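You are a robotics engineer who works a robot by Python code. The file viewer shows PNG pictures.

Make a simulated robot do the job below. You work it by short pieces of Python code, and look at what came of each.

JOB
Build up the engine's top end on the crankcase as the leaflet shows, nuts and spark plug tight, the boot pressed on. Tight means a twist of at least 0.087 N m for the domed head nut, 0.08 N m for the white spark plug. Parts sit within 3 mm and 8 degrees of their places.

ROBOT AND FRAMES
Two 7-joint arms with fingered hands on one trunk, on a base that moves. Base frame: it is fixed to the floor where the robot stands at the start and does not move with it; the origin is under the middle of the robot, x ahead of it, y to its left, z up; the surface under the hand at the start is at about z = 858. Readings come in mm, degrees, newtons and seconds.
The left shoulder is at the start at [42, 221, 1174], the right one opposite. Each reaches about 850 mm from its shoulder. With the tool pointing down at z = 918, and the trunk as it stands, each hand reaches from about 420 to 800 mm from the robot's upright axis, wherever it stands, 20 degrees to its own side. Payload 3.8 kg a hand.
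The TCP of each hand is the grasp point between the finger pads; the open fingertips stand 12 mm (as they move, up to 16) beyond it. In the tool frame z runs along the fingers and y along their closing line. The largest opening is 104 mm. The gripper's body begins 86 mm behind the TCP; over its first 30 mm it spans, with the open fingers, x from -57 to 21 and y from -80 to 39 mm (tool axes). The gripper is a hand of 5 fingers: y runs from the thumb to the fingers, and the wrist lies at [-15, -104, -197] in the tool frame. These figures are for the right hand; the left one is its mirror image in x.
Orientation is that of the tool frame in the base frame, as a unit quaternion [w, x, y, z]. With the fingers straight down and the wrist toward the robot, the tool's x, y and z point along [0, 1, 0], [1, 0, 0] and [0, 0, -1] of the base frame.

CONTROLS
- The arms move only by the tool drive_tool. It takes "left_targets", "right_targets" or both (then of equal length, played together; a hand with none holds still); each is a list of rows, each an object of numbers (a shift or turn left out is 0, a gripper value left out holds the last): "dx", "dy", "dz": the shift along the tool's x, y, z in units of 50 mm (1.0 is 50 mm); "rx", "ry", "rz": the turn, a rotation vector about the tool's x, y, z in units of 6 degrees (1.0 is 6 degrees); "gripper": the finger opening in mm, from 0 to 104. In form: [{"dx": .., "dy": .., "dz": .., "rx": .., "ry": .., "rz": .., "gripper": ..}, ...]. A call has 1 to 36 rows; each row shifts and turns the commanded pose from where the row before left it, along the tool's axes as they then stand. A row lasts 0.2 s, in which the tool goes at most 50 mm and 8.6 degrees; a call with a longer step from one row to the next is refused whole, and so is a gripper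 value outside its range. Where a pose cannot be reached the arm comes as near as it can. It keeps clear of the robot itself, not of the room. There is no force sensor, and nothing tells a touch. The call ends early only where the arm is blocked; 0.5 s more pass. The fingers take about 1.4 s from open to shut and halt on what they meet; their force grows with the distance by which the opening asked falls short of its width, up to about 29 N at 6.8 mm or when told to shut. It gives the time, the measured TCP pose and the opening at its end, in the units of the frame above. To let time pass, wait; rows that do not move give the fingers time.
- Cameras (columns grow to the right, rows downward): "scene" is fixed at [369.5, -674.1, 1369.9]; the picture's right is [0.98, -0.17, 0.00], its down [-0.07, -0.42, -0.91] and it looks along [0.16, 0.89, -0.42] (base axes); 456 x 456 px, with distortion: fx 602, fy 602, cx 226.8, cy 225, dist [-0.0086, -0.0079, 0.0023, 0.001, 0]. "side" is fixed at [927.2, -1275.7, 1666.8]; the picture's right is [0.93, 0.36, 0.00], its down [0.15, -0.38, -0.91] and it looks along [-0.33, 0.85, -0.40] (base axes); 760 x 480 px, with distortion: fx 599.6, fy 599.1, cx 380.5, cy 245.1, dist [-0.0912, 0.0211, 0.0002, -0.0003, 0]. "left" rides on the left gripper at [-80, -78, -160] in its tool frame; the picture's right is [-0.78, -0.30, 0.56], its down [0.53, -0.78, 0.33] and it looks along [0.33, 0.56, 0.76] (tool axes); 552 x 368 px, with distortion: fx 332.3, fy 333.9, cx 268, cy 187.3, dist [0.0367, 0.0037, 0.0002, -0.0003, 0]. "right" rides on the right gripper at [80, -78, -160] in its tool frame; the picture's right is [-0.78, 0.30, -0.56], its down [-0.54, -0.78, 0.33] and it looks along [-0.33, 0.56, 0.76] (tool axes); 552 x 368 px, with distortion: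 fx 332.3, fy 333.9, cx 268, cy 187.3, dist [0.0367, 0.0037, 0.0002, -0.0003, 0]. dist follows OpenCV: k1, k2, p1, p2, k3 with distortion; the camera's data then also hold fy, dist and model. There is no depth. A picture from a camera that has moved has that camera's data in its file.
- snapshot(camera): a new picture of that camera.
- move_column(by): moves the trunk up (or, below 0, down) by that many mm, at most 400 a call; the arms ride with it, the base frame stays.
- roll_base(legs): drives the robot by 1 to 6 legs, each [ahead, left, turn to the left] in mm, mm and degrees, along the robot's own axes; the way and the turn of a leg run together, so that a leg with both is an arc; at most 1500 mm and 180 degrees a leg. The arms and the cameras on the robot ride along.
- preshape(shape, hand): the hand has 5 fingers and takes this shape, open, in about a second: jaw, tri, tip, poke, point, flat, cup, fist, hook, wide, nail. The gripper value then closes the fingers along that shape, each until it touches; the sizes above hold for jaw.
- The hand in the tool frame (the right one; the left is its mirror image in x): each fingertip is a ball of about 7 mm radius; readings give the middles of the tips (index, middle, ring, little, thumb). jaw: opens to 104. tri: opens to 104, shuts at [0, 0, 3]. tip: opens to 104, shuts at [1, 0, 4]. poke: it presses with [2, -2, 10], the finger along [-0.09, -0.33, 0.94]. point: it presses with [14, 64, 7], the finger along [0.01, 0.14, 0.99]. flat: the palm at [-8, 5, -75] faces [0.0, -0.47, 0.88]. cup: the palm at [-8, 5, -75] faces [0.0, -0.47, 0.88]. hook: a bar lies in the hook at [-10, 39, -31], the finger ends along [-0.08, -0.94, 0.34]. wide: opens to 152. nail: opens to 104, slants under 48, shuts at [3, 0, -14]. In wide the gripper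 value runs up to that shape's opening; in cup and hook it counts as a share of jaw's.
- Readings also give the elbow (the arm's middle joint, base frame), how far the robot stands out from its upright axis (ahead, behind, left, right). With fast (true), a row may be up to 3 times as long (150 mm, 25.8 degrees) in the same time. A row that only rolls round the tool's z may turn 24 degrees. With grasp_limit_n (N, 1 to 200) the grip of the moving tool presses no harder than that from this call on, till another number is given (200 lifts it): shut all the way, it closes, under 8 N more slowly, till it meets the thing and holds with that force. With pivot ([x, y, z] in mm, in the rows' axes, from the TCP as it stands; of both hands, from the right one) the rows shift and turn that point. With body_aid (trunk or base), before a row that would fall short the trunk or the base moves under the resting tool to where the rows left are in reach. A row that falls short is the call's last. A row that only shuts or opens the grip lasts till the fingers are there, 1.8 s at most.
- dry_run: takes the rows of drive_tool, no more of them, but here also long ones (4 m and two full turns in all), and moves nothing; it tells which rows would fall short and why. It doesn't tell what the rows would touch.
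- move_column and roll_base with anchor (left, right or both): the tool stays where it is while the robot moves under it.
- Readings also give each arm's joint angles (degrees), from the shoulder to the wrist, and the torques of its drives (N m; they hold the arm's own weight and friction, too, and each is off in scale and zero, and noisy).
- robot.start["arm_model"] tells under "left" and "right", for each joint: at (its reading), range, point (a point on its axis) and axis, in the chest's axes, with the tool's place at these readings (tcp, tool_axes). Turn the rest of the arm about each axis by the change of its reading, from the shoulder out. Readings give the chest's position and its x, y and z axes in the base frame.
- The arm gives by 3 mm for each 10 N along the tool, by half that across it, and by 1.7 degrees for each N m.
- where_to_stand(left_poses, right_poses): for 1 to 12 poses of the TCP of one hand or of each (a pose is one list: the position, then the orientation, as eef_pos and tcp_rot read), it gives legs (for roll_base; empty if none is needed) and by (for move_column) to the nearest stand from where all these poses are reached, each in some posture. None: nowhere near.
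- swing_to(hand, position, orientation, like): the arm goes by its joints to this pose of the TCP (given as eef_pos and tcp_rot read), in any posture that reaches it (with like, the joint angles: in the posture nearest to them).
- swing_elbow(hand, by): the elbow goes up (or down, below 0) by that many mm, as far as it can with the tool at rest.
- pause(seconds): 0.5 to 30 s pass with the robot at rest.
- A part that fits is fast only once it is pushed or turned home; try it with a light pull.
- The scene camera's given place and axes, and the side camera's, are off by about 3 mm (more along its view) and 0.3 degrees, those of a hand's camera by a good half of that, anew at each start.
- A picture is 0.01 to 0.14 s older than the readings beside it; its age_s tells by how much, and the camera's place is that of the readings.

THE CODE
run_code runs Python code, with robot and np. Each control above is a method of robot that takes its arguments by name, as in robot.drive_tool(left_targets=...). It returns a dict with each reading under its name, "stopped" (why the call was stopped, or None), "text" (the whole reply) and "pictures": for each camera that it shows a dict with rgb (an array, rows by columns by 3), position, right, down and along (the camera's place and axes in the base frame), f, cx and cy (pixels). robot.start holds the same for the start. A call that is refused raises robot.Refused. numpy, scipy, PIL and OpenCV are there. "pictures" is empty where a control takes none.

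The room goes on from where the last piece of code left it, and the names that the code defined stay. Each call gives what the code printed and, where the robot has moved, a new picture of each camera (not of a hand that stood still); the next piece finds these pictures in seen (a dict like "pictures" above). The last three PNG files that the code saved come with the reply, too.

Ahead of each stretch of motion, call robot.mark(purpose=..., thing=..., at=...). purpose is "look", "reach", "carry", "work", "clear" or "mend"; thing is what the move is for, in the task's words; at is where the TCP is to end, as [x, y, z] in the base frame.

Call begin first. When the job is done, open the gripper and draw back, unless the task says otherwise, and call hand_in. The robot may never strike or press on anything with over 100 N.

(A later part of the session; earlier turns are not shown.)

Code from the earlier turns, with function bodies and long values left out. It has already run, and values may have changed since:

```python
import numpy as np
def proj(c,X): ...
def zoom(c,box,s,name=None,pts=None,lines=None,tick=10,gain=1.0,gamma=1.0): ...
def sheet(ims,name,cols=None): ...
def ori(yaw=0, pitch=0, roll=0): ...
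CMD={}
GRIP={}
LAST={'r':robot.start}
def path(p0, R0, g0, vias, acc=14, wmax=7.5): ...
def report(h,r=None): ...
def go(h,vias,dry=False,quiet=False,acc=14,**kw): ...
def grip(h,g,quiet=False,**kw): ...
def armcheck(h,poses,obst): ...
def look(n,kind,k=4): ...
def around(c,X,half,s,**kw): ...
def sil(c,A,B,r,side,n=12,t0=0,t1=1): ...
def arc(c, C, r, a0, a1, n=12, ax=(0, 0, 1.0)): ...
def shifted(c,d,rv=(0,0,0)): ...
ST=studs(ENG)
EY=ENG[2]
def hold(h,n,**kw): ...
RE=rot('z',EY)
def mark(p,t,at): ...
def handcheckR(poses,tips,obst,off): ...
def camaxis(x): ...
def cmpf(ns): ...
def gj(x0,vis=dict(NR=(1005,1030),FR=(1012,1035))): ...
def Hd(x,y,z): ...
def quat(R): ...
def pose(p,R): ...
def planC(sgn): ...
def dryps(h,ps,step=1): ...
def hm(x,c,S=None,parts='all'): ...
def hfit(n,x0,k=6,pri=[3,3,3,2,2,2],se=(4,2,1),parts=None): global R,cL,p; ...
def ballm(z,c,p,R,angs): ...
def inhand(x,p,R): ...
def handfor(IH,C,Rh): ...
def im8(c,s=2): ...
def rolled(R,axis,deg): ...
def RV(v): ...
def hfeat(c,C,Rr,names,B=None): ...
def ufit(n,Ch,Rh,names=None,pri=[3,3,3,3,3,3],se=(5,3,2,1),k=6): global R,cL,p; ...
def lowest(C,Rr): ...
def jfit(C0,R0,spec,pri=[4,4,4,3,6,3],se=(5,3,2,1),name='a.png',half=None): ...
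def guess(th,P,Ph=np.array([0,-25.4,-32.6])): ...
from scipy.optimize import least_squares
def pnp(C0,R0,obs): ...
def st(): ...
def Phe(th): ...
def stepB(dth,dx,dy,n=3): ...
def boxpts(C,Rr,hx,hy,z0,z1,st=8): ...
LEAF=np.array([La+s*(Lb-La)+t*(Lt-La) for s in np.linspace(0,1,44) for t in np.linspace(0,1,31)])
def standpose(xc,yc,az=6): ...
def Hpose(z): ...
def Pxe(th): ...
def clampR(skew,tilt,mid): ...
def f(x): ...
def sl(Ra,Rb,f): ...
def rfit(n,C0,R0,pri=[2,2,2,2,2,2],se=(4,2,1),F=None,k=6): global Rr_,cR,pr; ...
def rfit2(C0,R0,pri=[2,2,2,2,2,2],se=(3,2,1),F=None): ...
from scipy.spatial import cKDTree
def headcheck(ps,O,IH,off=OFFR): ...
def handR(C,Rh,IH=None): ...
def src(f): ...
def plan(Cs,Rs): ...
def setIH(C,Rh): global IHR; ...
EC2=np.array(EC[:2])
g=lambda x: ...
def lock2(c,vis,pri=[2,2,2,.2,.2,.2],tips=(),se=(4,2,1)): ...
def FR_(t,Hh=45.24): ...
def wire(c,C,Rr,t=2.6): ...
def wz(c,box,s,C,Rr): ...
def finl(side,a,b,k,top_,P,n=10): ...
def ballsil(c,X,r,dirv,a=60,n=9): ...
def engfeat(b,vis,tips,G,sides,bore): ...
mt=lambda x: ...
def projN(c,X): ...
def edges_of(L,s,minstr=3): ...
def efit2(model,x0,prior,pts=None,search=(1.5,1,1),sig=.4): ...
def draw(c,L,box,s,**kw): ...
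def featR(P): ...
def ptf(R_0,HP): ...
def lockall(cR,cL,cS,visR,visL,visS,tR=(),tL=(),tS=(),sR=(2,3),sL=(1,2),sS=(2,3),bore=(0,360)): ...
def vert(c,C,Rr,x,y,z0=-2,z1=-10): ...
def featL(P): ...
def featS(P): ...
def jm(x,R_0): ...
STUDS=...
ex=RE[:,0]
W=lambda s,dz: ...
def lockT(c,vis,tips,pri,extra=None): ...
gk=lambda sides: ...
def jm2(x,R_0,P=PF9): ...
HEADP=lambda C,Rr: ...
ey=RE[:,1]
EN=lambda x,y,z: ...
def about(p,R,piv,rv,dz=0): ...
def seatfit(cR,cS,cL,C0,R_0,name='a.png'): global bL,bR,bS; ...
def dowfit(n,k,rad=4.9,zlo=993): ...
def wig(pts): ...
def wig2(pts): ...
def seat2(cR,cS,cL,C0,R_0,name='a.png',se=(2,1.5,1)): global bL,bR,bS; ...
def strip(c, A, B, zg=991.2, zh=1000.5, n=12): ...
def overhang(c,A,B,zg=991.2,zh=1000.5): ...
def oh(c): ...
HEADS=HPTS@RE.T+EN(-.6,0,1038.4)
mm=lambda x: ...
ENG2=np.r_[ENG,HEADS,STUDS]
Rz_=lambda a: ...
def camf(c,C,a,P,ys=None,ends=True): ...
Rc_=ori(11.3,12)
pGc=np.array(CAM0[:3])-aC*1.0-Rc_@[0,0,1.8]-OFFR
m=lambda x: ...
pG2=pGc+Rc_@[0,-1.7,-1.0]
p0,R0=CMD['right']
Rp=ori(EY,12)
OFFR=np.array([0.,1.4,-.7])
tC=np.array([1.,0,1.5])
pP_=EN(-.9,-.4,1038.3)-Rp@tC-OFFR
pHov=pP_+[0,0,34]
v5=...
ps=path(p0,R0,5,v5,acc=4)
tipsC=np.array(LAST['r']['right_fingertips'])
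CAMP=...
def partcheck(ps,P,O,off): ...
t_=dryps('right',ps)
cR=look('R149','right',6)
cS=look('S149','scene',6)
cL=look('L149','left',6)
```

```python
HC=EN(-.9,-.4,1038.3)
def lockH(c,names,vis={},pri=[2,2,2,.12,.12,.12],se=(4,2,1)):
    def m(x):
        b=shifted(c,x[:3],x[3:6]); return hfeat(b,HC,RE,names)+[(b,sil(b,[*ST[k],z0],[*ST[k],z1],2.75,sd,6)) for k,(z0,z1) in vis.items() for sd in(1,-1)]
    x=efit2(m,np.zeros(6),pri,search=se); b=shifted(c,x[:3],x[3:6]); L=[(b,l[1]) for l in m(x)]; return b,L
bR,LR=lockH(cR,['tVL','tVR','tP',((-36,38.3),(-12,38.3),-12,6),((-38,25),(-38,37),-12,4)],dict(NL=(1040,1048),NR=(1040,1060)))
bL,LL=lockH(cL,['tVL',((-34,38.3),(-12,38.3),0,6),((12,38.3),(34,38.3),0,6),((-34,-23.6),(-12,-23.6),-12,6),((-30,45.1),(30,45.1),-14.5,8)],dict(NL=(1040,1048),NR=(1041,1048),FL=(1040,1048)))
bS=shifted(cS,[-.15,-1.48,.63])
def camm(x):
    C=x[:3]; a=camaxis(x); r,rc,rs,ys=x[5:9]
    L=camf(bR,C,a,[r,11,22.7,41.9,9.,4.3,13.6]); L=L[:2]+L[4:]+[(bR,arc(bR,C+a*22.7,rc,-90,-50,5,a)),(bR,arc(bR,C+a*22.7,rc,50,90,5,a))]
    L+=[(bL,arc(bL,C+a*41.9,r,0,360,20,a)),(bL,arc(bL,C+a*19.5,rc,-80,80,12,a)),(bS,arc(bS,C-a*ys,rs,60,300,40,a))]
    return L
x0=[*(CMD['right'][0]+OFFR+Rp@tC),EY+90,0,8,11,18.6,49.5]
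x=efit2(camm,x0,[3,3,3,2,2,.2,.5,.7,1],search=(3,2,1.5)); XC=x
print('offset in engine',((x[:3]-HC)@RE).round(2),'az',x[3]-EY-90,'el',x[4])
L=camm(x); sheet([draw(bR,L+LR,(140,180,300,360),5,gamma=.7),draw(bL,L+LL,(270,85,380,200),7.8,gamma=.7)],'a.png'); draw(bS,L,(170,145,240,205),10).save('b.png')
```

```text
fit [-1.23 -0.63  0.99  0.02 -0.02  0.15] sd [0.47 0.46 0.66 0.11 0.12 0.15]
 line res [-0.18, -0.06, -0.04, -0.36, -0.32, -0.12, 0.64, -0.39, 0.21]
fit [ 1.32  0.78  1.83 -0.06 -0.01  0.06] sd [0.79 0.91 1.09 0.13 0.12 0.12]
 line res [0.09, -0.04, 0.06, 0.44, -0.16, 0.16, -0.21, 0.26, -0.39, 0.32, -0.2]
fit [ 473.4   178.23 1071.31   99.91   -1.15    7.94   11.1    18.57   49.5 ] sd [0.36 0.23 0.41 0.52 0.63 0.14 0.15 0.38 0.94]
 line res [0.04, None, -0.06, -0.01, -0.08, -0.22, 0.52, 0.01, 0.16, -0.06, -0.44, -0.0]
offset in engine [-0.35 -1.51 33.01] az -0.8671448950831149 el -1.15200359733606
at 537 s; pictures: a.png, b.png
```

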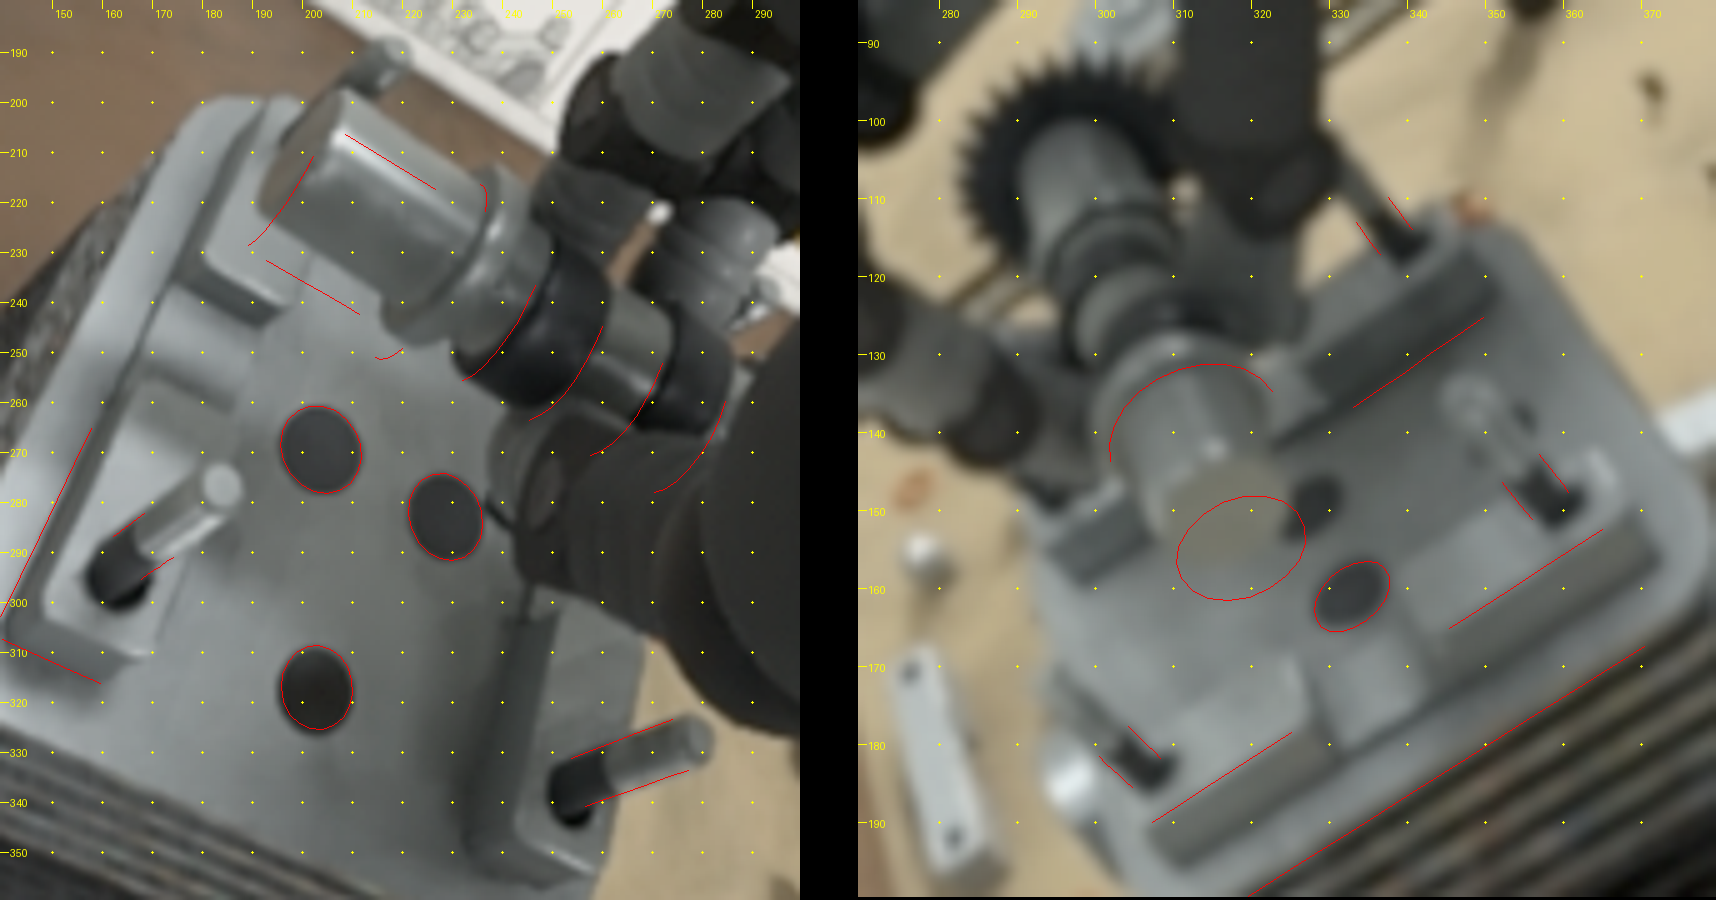

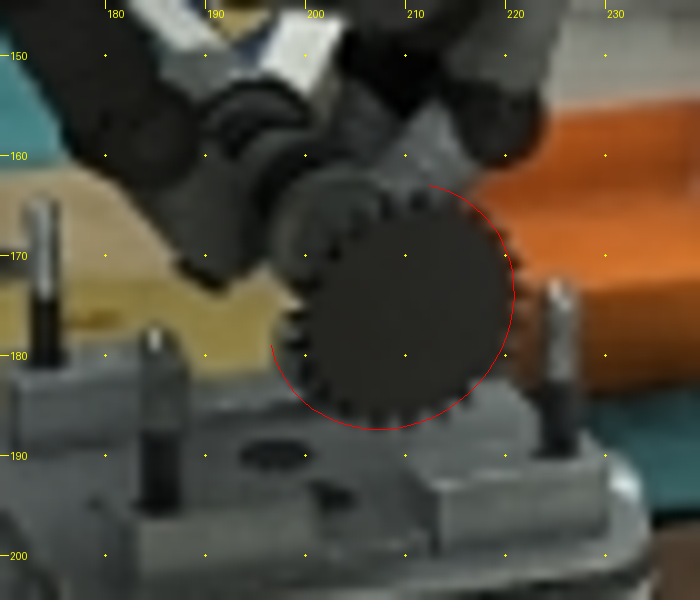

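```python
def f(x):
    C=x[:3]; a=camaxis(x)
    return np.r_[np.array(proj(bL,C+a*41.9))-[315.3,150.3],np.array(proj(bL,C-a*47))-[297.3,106.5],np.array(proj(bR,C+a*41.9))-[199.7,209.7],np.array(proj(bS,C-a*50))-[209.7,175.3]]
s_=least_squares(f,x0[:5]); print(s_.x,s_.fun.round(1))
x=efit2(camm,[*s_.x,8,11,18.0,50],[3,3,3,2,2,.2,.5,.7,1],search=(2,1.5,1)); XC=x
print('offset in engine',((x[:3]-HC)@RE).round(2),'az',x[3]-EY-90,'el',x[4])
L=camm(x); sheet([draw(bR,L+LR,(170,180,300,300),7,gamma=.7),draw(bL,L+LL,(270,85,380,200),7.3,gamma=.7)],'a.png'); draw(bS,L,(170,145,240,205),10).save('b.png')
```

```text
[ 473.33  179.78 1075.39  101.56    3.8 ] [ 0.3  0.1  0.1  0.3  0.3  0.  -0.2 -0.4]
fit [ 472.69  180.5  1075.36  101.48    4.56    7.92   11.07   18.63   50.27] sd [0.27 0.15 0.31 0.37 0.43 0.08 0.15 0.41 0.91]
 line res [0.04, -0.02, -0.28, 0.06, 0.28, -0.24, 0.05, -0.0, 0.49, 0.07, -0.19, 0.1]
offset in engine [-0.63  0.86 37.06] az 0.7040777201156345 el 4.555157272205654
at 537 s; pictures: a.png, b.png
```

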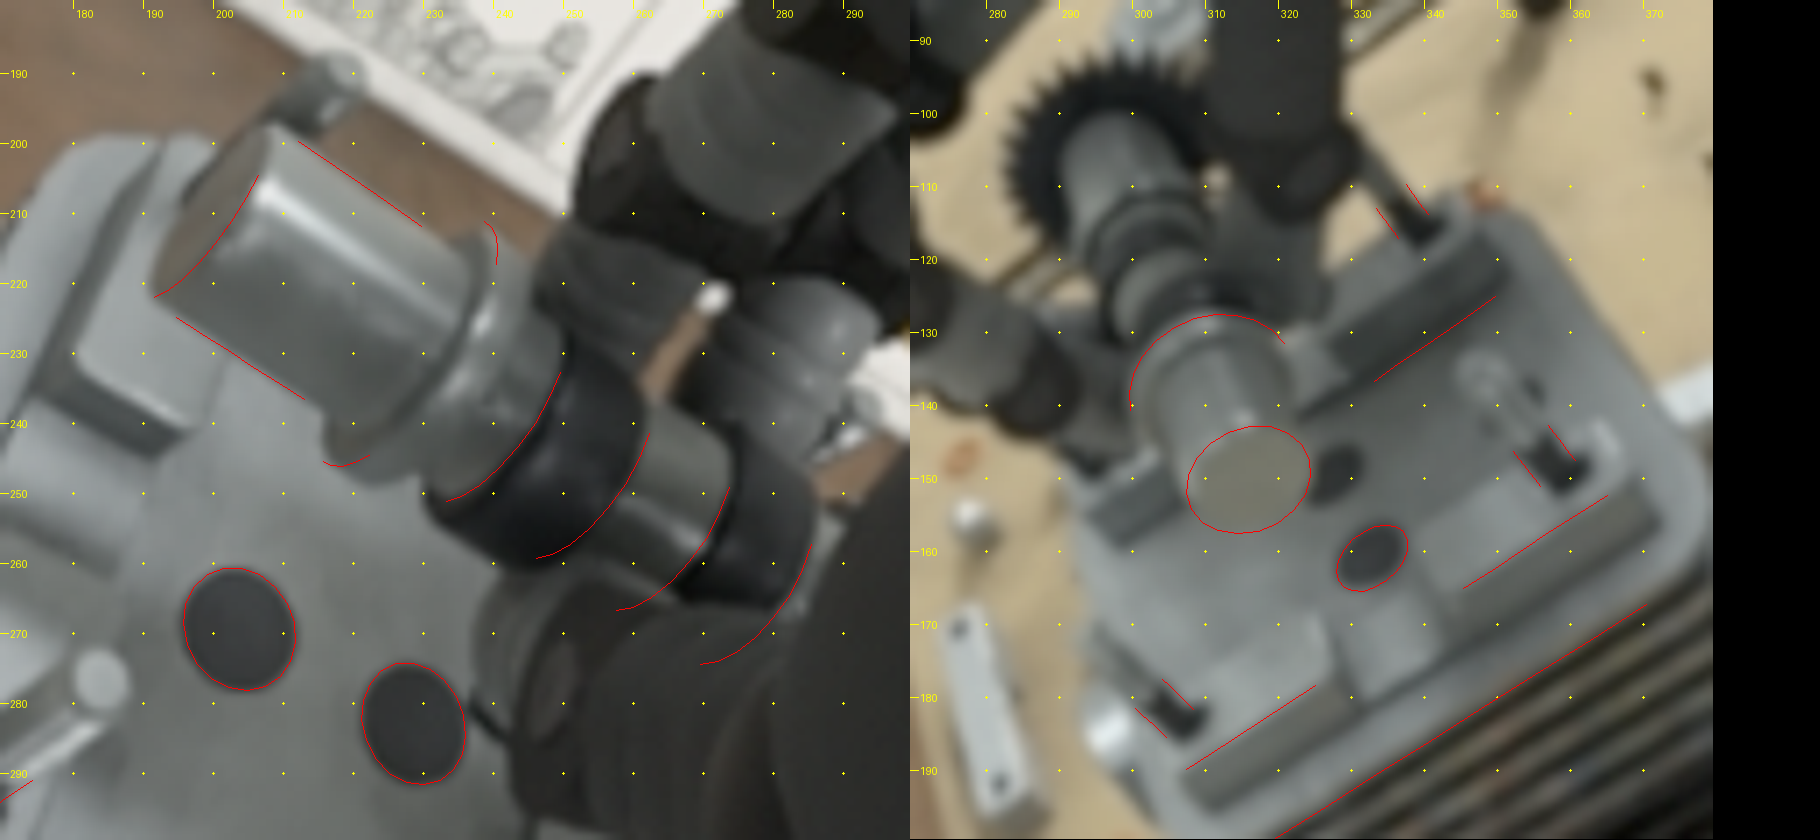

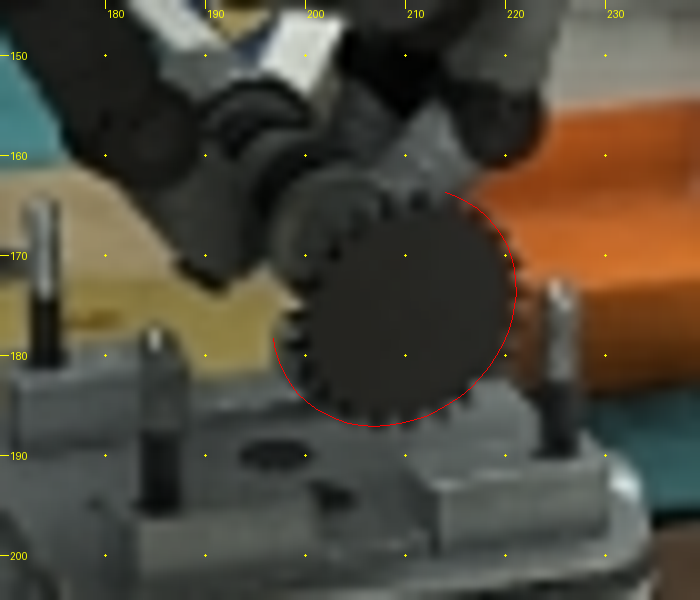

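```python
def camfix(XC,dz,dy=-.2,v=5):
    p,R=CMD['right']; Q=RE@RV([-XC[4],0,0])@RV([0,0,-(XC[3]-EY-90)])@RE.T
    tgt=HC+ey*dy+[0,0,dz]; return dict(p=tgt+Q@(p-XC[:3]),R=Q@R,v=v,w=1.2),tgt
XC[4]-=.3
v_,tg=camfix(XC,13.5)
r=go('right',[v_],acc=2)
def camlook(n,x0):
    global cR,cS,cL,bR,bL,bS,LR,LL
    cR=look('R%d'%n,'right',6); cS=look('S%d'%n,'scene',6); cL=look('L%d'%n,'left',6)
    bR,LR=lockH(cR,['tVL','tP',((-36,38.3),(-12,38.3),-12,6),((-38,25),(-38,37),-12,4)],dict(NL=(1040,1048),NR=(1040,1060)))
    bL,LL=lockH(cL,[((-34,38.3),(-12,38.3),0,6),((12,38.3),(34,38.3),0,6),((-34,-23.6),(-20,-23.6),-12,6),((-30,45.1),(30,45.1),-14.5,8)],dict(NL=(1040,1048),FL=(1040,1048)))
    bS=shifted(cS,[-.15,-1.48,.63])
    x=efit2(camm,[*x0,7.92,11.07,18.6,50.2],[3,3,3,2,2,.05,.1,.3,.3],search=(3,2,1.5,1))
    print('offset in engine',((x[:3]-HC)@RE).round(2),'az',x[3]-EY-90,'el',x[4])
    L=camm(x); sheet([draw(bR,L+LR,(160,170,310,350),5,gamma=.7),draw(bL,L+LL,(270,90,380,205),7.8,gamma=.7)],'a.png'); draw(bS,L,(160,150,240,220),10).save('b.png')
    return x
XC=camlook(150,[*tg,EY+90,0])
```

```text
right t 540.8 cmd [ 474.13  176.35 1051.15] read-cmd [ 0.97  0.55 -0.05] rot [0.43 0.33 0.3 ] ypr [ 11.17 -11.78  -3.86] w 14.2 stop None
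   q [128.9, 14.5, -109.9, 111.9, -115.7, 69.4, -86.0] tq [12.21, 0.89, 5.43, -4.39, -1.16, 0.25, -0.06] chest [3.6, 106.9, 1180.1]
   tips [[8.5, 12.6, 2.5], [-7.3, 13.1, 2.3], [-25.5, -4.0, -64.5], [-37.0, -5.0, -70.6], [0.2, -13.9, 2.9]]
fit [-1.05  1.14  0.49  0.02 -0.02  0.28] sd [0.57 0.42 0.74 0.12 0.12 0.2 ]
 line res [-0.14, 0.04, -0.37, -0.2, 0.02, 0.42, -0.25, 0.09]
fit [ 1.61  0.03  1.47 -0.   -0.02  0.03] sd [0.77 0.95 1.09 0.11 0.12 0.12]
 line res [0.08, 0.1, -0.09, -0.14, 0.2, -0.2, 0.03, -0.07]
fit [ 473.4   178.92 1050.33  100.92   -0.03    7.94   11.01   18.55   50.22] sd [0.29 0.19 0.31 0.39 0.43 0.05 0.1  0.25 0.3 ]
 line res [-0.2, 0.26, -0.27, 0.05, 0.06, -0.11, -0.07, -0.08, 0.73, 0.2, -0.45, -0.06]
offset in engine [-0.22 -0.83 12.03] az 0.14253664272138167 el -0.030636175076609495
at 543 s; pictures: scene, right, side, a.png, b.png
```

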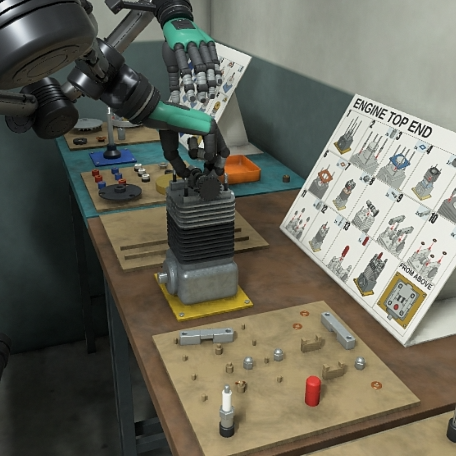

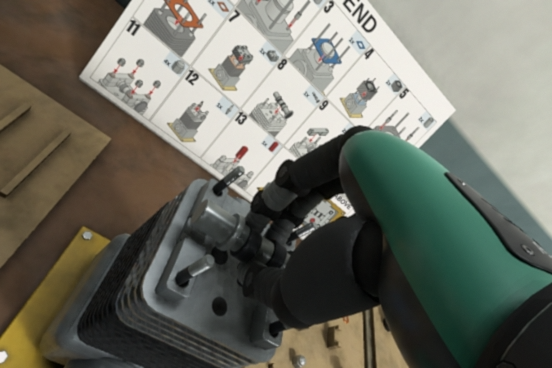

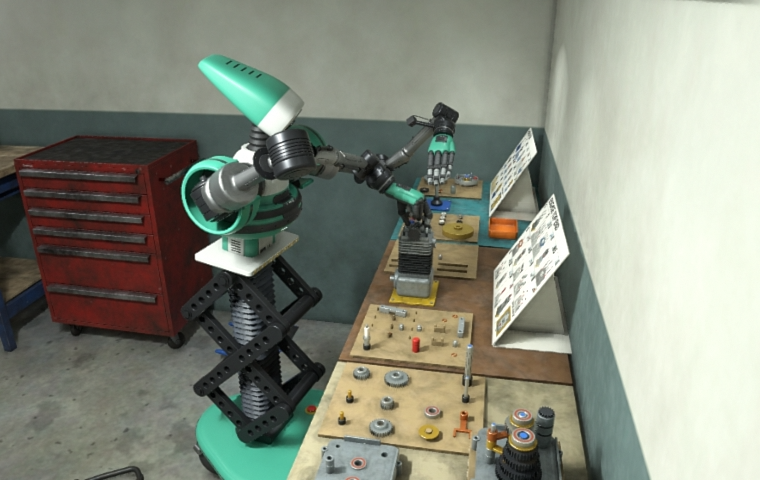

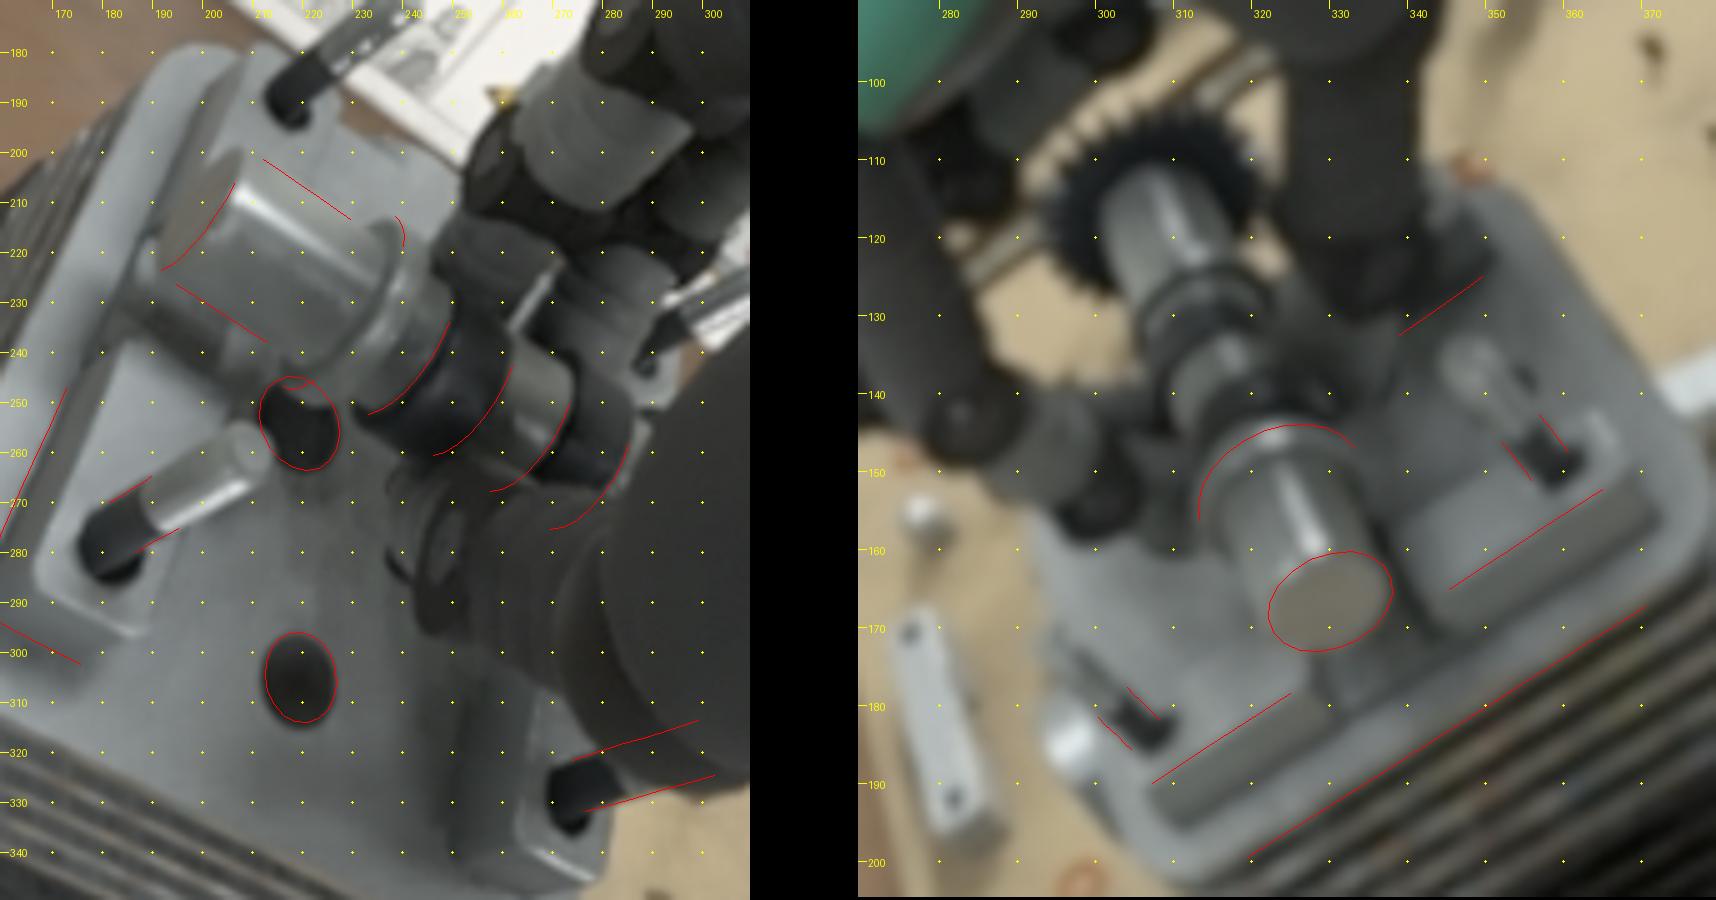

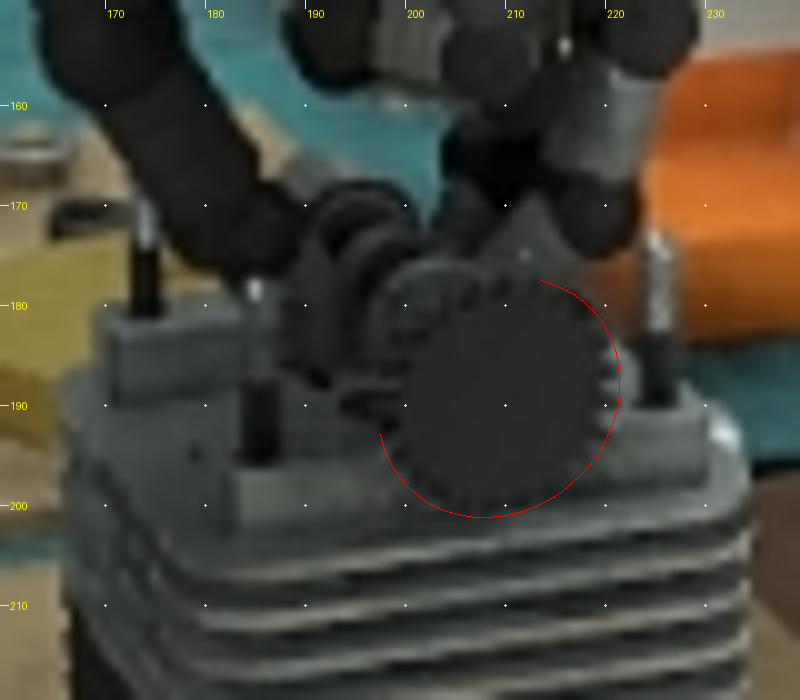

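```python
p,R=CMD['right']; d=ex*.2+ey*.6
r=go('right',[dict(p=p+d+[0,0,-2],R=R,v=1.5),dict(p=p+d+[0,0,-12.6],R=R,v=2)],acc=2)
XC=camlook(151,[*(HC+[0,0,.2]),EY+90,0])
```

```text
right t 547.4 cmd [ 474.21  176.97 1038.55] read-cmd [2.29 2.73 1.85] rot [0.36 0.24 0.29] ypr [ 11.18 -11.85  -3.95] w 12.1 stop None
   q [127.9, 13.9, -110.8, 111.8, -117.2, 69.1, -84.8] tq [11.21, 0.61, 4.68, -4.17, -0.43, -0.12, -0.07] chest [3.0, 106.7, 1180.1]
   tips [[8.5, 10.3, 2.4], [-7.5, 12.8, 2.8], [-25.5, -4.0, -64.5], [-37.2, -5.3, -71.0], [0.9, -9.5, 2.5]]
fit [-0.84  1.1  -1.4   0.02  0.02  0.18] sd [0.49 0.38 0.66 0.12 0.12 0.17]
 line res [-0.21, -0.16, -0.24, -0.04, 0.06, 0.3, 0.03, -0.62]
fit [ 1.27  0.83  2.21 -0.03 -0.02  0.03] sd [0.76 0.97 1.11 0.12 0.12 0.12]
 line res [-0.05, 0.07, 0.13, -0.13, 0.12, -0.09, 0.12, -0.23]
fit [ 473.68  178.54 1036.53   98.63    0.39    7.89   11.12   18.4    50.2 ] sd [0.38 0.29 0.41 0.48 0.59 0.06 0.12 0.31 0.3 ]
 line res [0.43, -0.64, 0.76, 0.03, 0.09, 0.93, -0.19, -0.57, -0.51, -0.32, 0.14, -0.19]
offset in engine [-0.02 -1.25 -1.77] az -2.14282748773752 el 0.38889204871127414
at 550 s; pictures: scene, right, side, a.png, b.png
```

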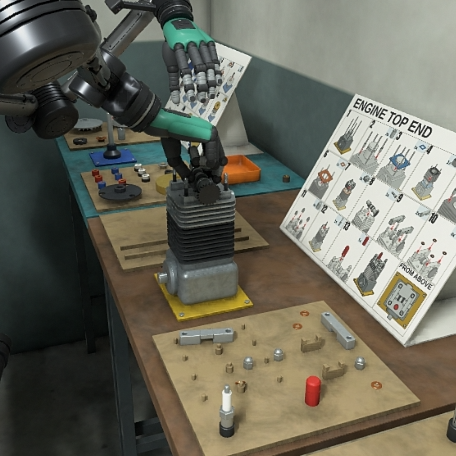

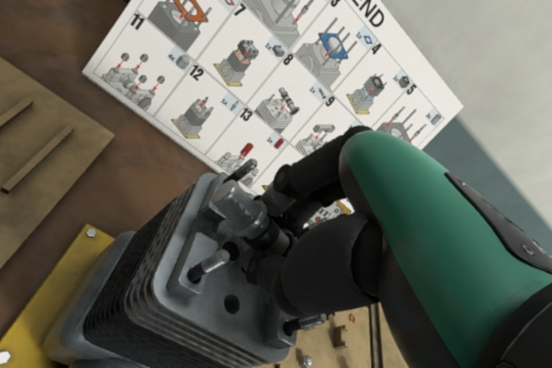

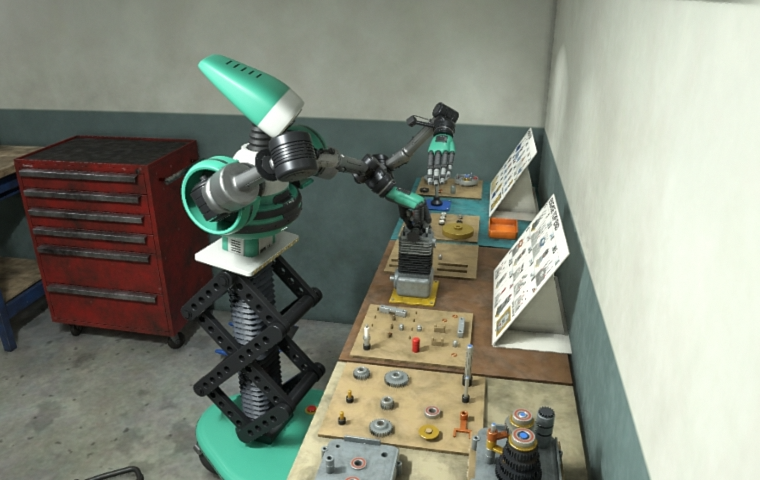

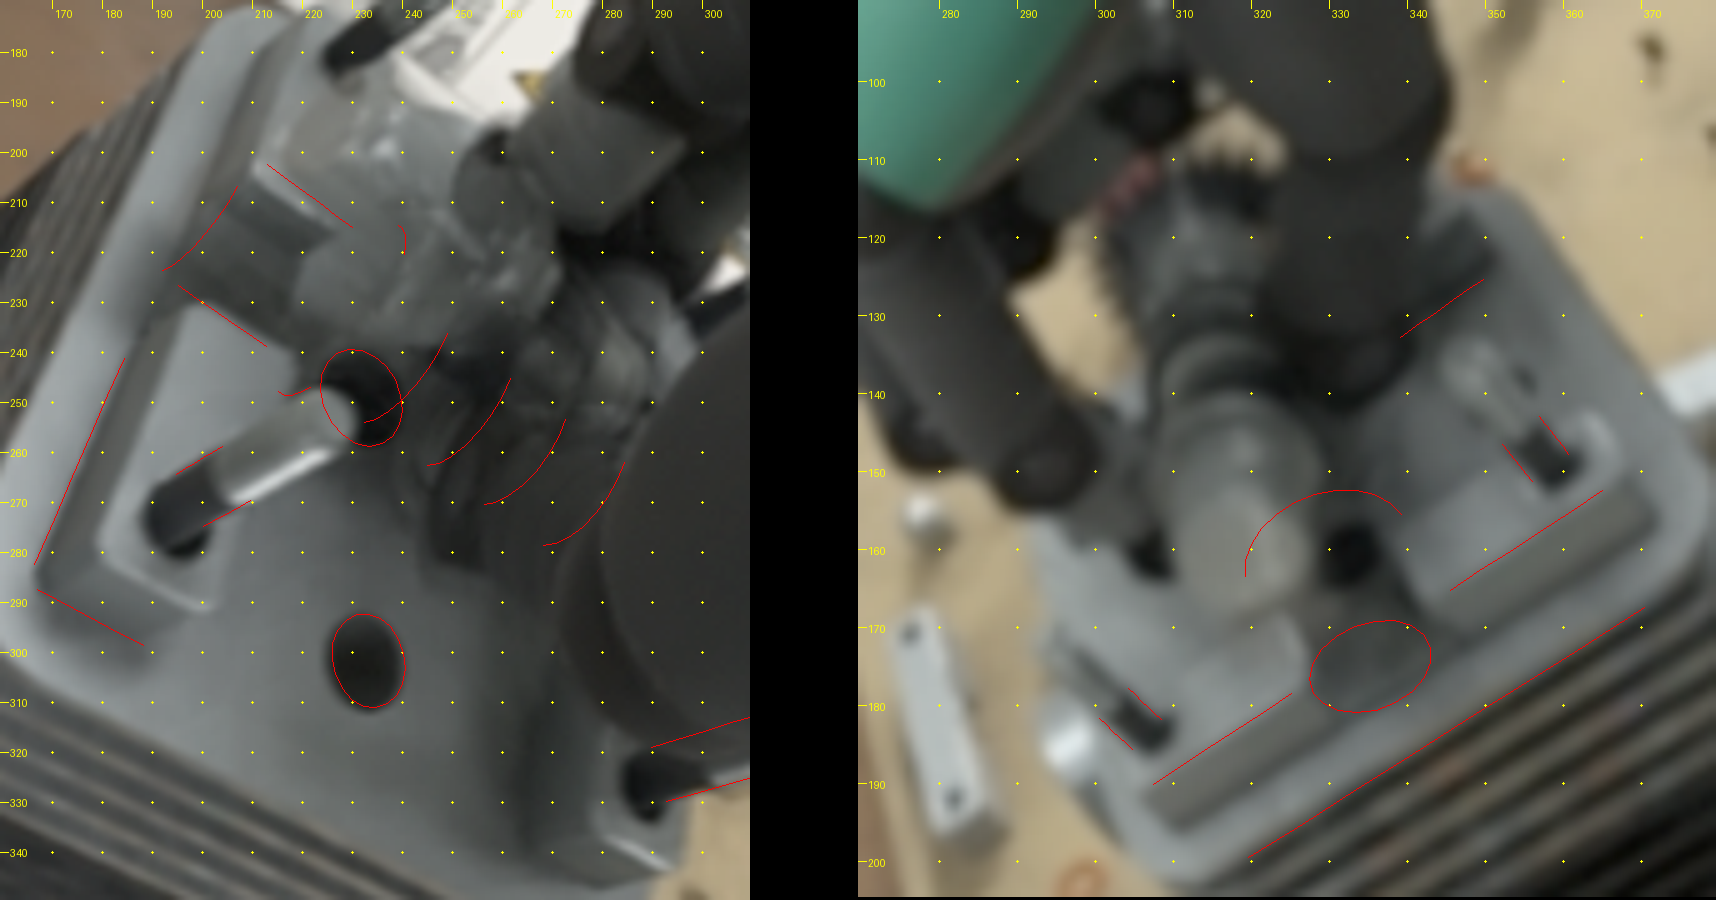

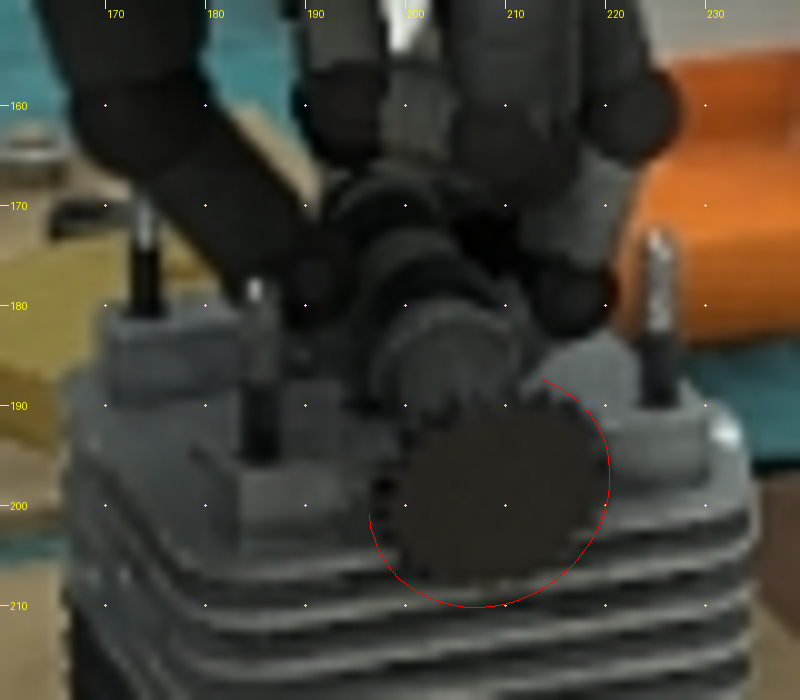

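```python
cR=look('R152','right',3); cS=look('S152','scene',3); cL=look('L152','left',3)
sheet([zoom(cR,(170,150,330,340),4.7,gamma=.65),zoom(cL,(270,90,380,205),7.8,gamma=.65)],'a.png'); zoom(cS,(160,145,240,220),10,gamma=.7).save('b.png')
r=robot.snapshot(camera='right'); print(r.keys(), r.get('right_fingertips'))
```

```text
dict_keys(['stopped', 'text', 'taken', 'pictures']) None
at 554 s; pictures: a.png, b.png
```

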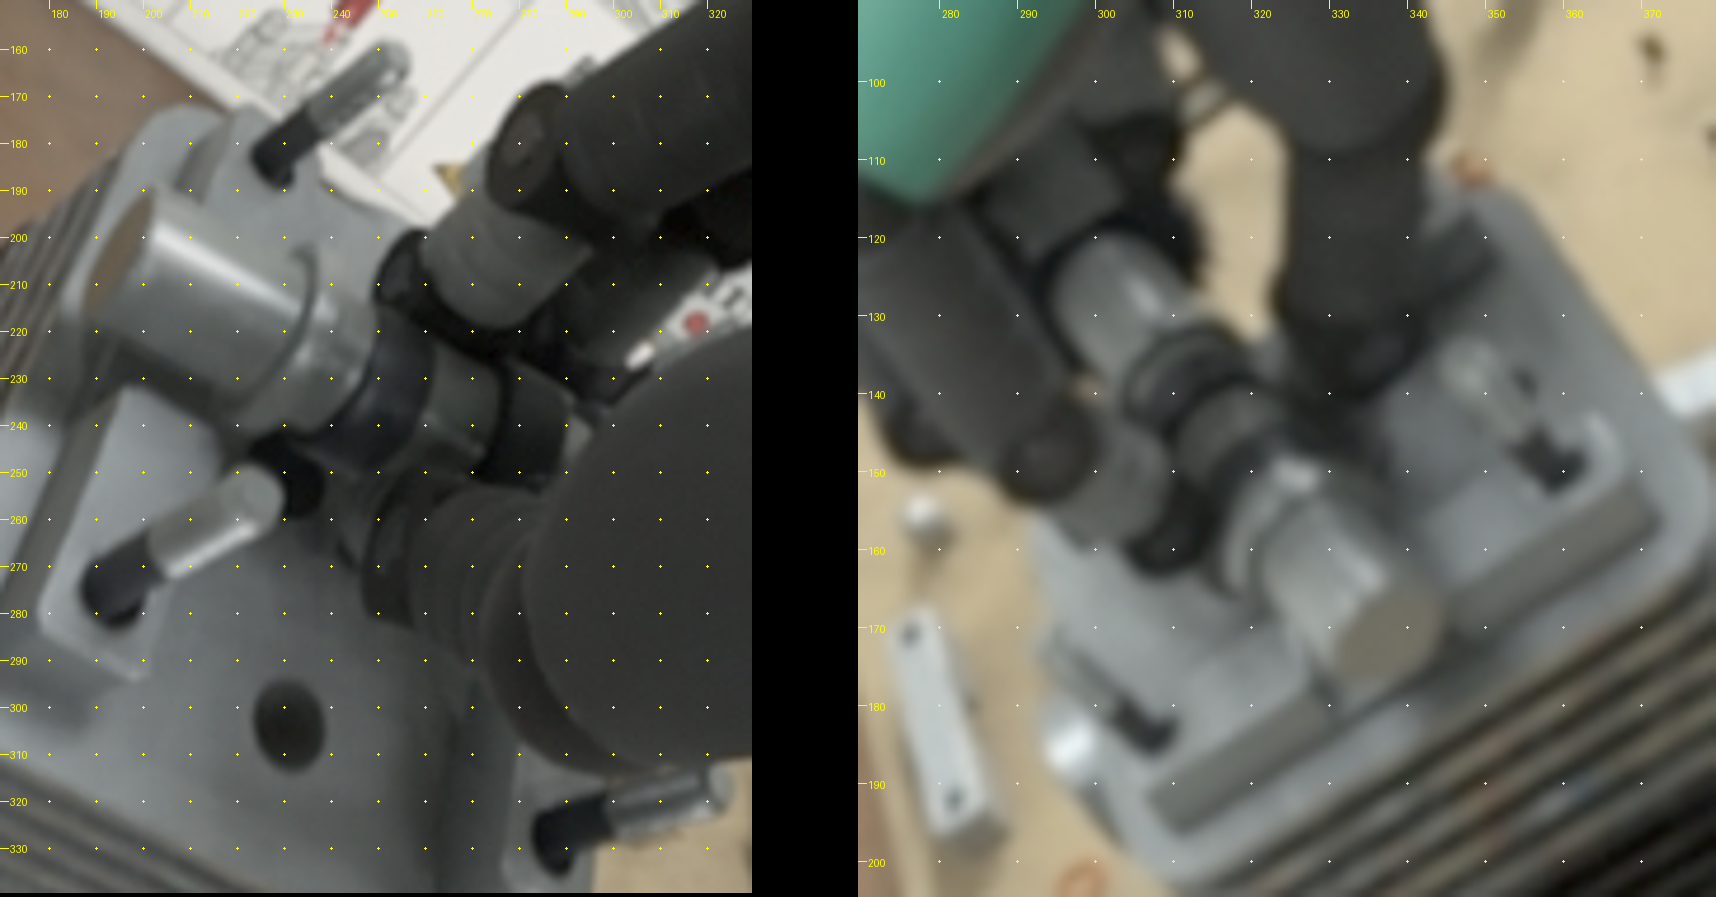

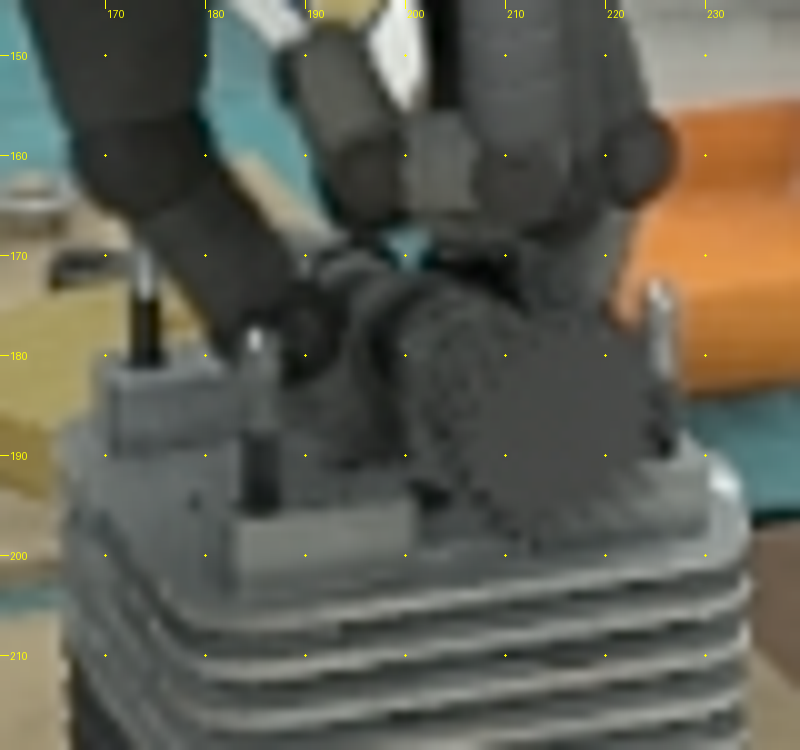

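```python
mark('mend','camshaft',CMD['right'][0])
rows=[dict(gripper=g) for g in (9,12.5,16,19.5,23,26.5,30)]
r=robot.drive_tool(right_targets=rows); LAST['r']=r; GRIP['right']=30; report('right')
cR=look('R153','right',3); cS=look('S153','scene',3); cL=look('L153','left',3)
sheet([zoom(cR,(170,150,330,340),4.7,gamma=.65),zoom(cL,(270,90,380,205),7.8,gamma=.65)],'a.png'); zoom(cS,(160,145,240,220),10,gamma=.7).save('b.png')
```

```text
right t 556.5 cmd [ 474.21  176.97 1038.55] read-cmd [-0.31  3.13  4.35] rot [0.41 0.49 0.29] ypr [ 11.16 -11.62  -3.84] w 30.2 stop None
   q [128.0, 13.9, -110.5, 111.7, -116.5, 69.2, -85.2] tq [8.97, 0.51, 2.09, -3.72, -0.26, 0.45, -0.22] chest [1.5, 107.1, 1180.2]
   tips [[7.8, 21.9, 4.1], [-8.6, 22.7, 4.5], [-24.1, -6.3, -55.9], [-35.8, -8.7, -61.4], [-0.2, -24.0, 2.5]]
at 558 s; pictures: scene, right, side, a.png, b.png
```

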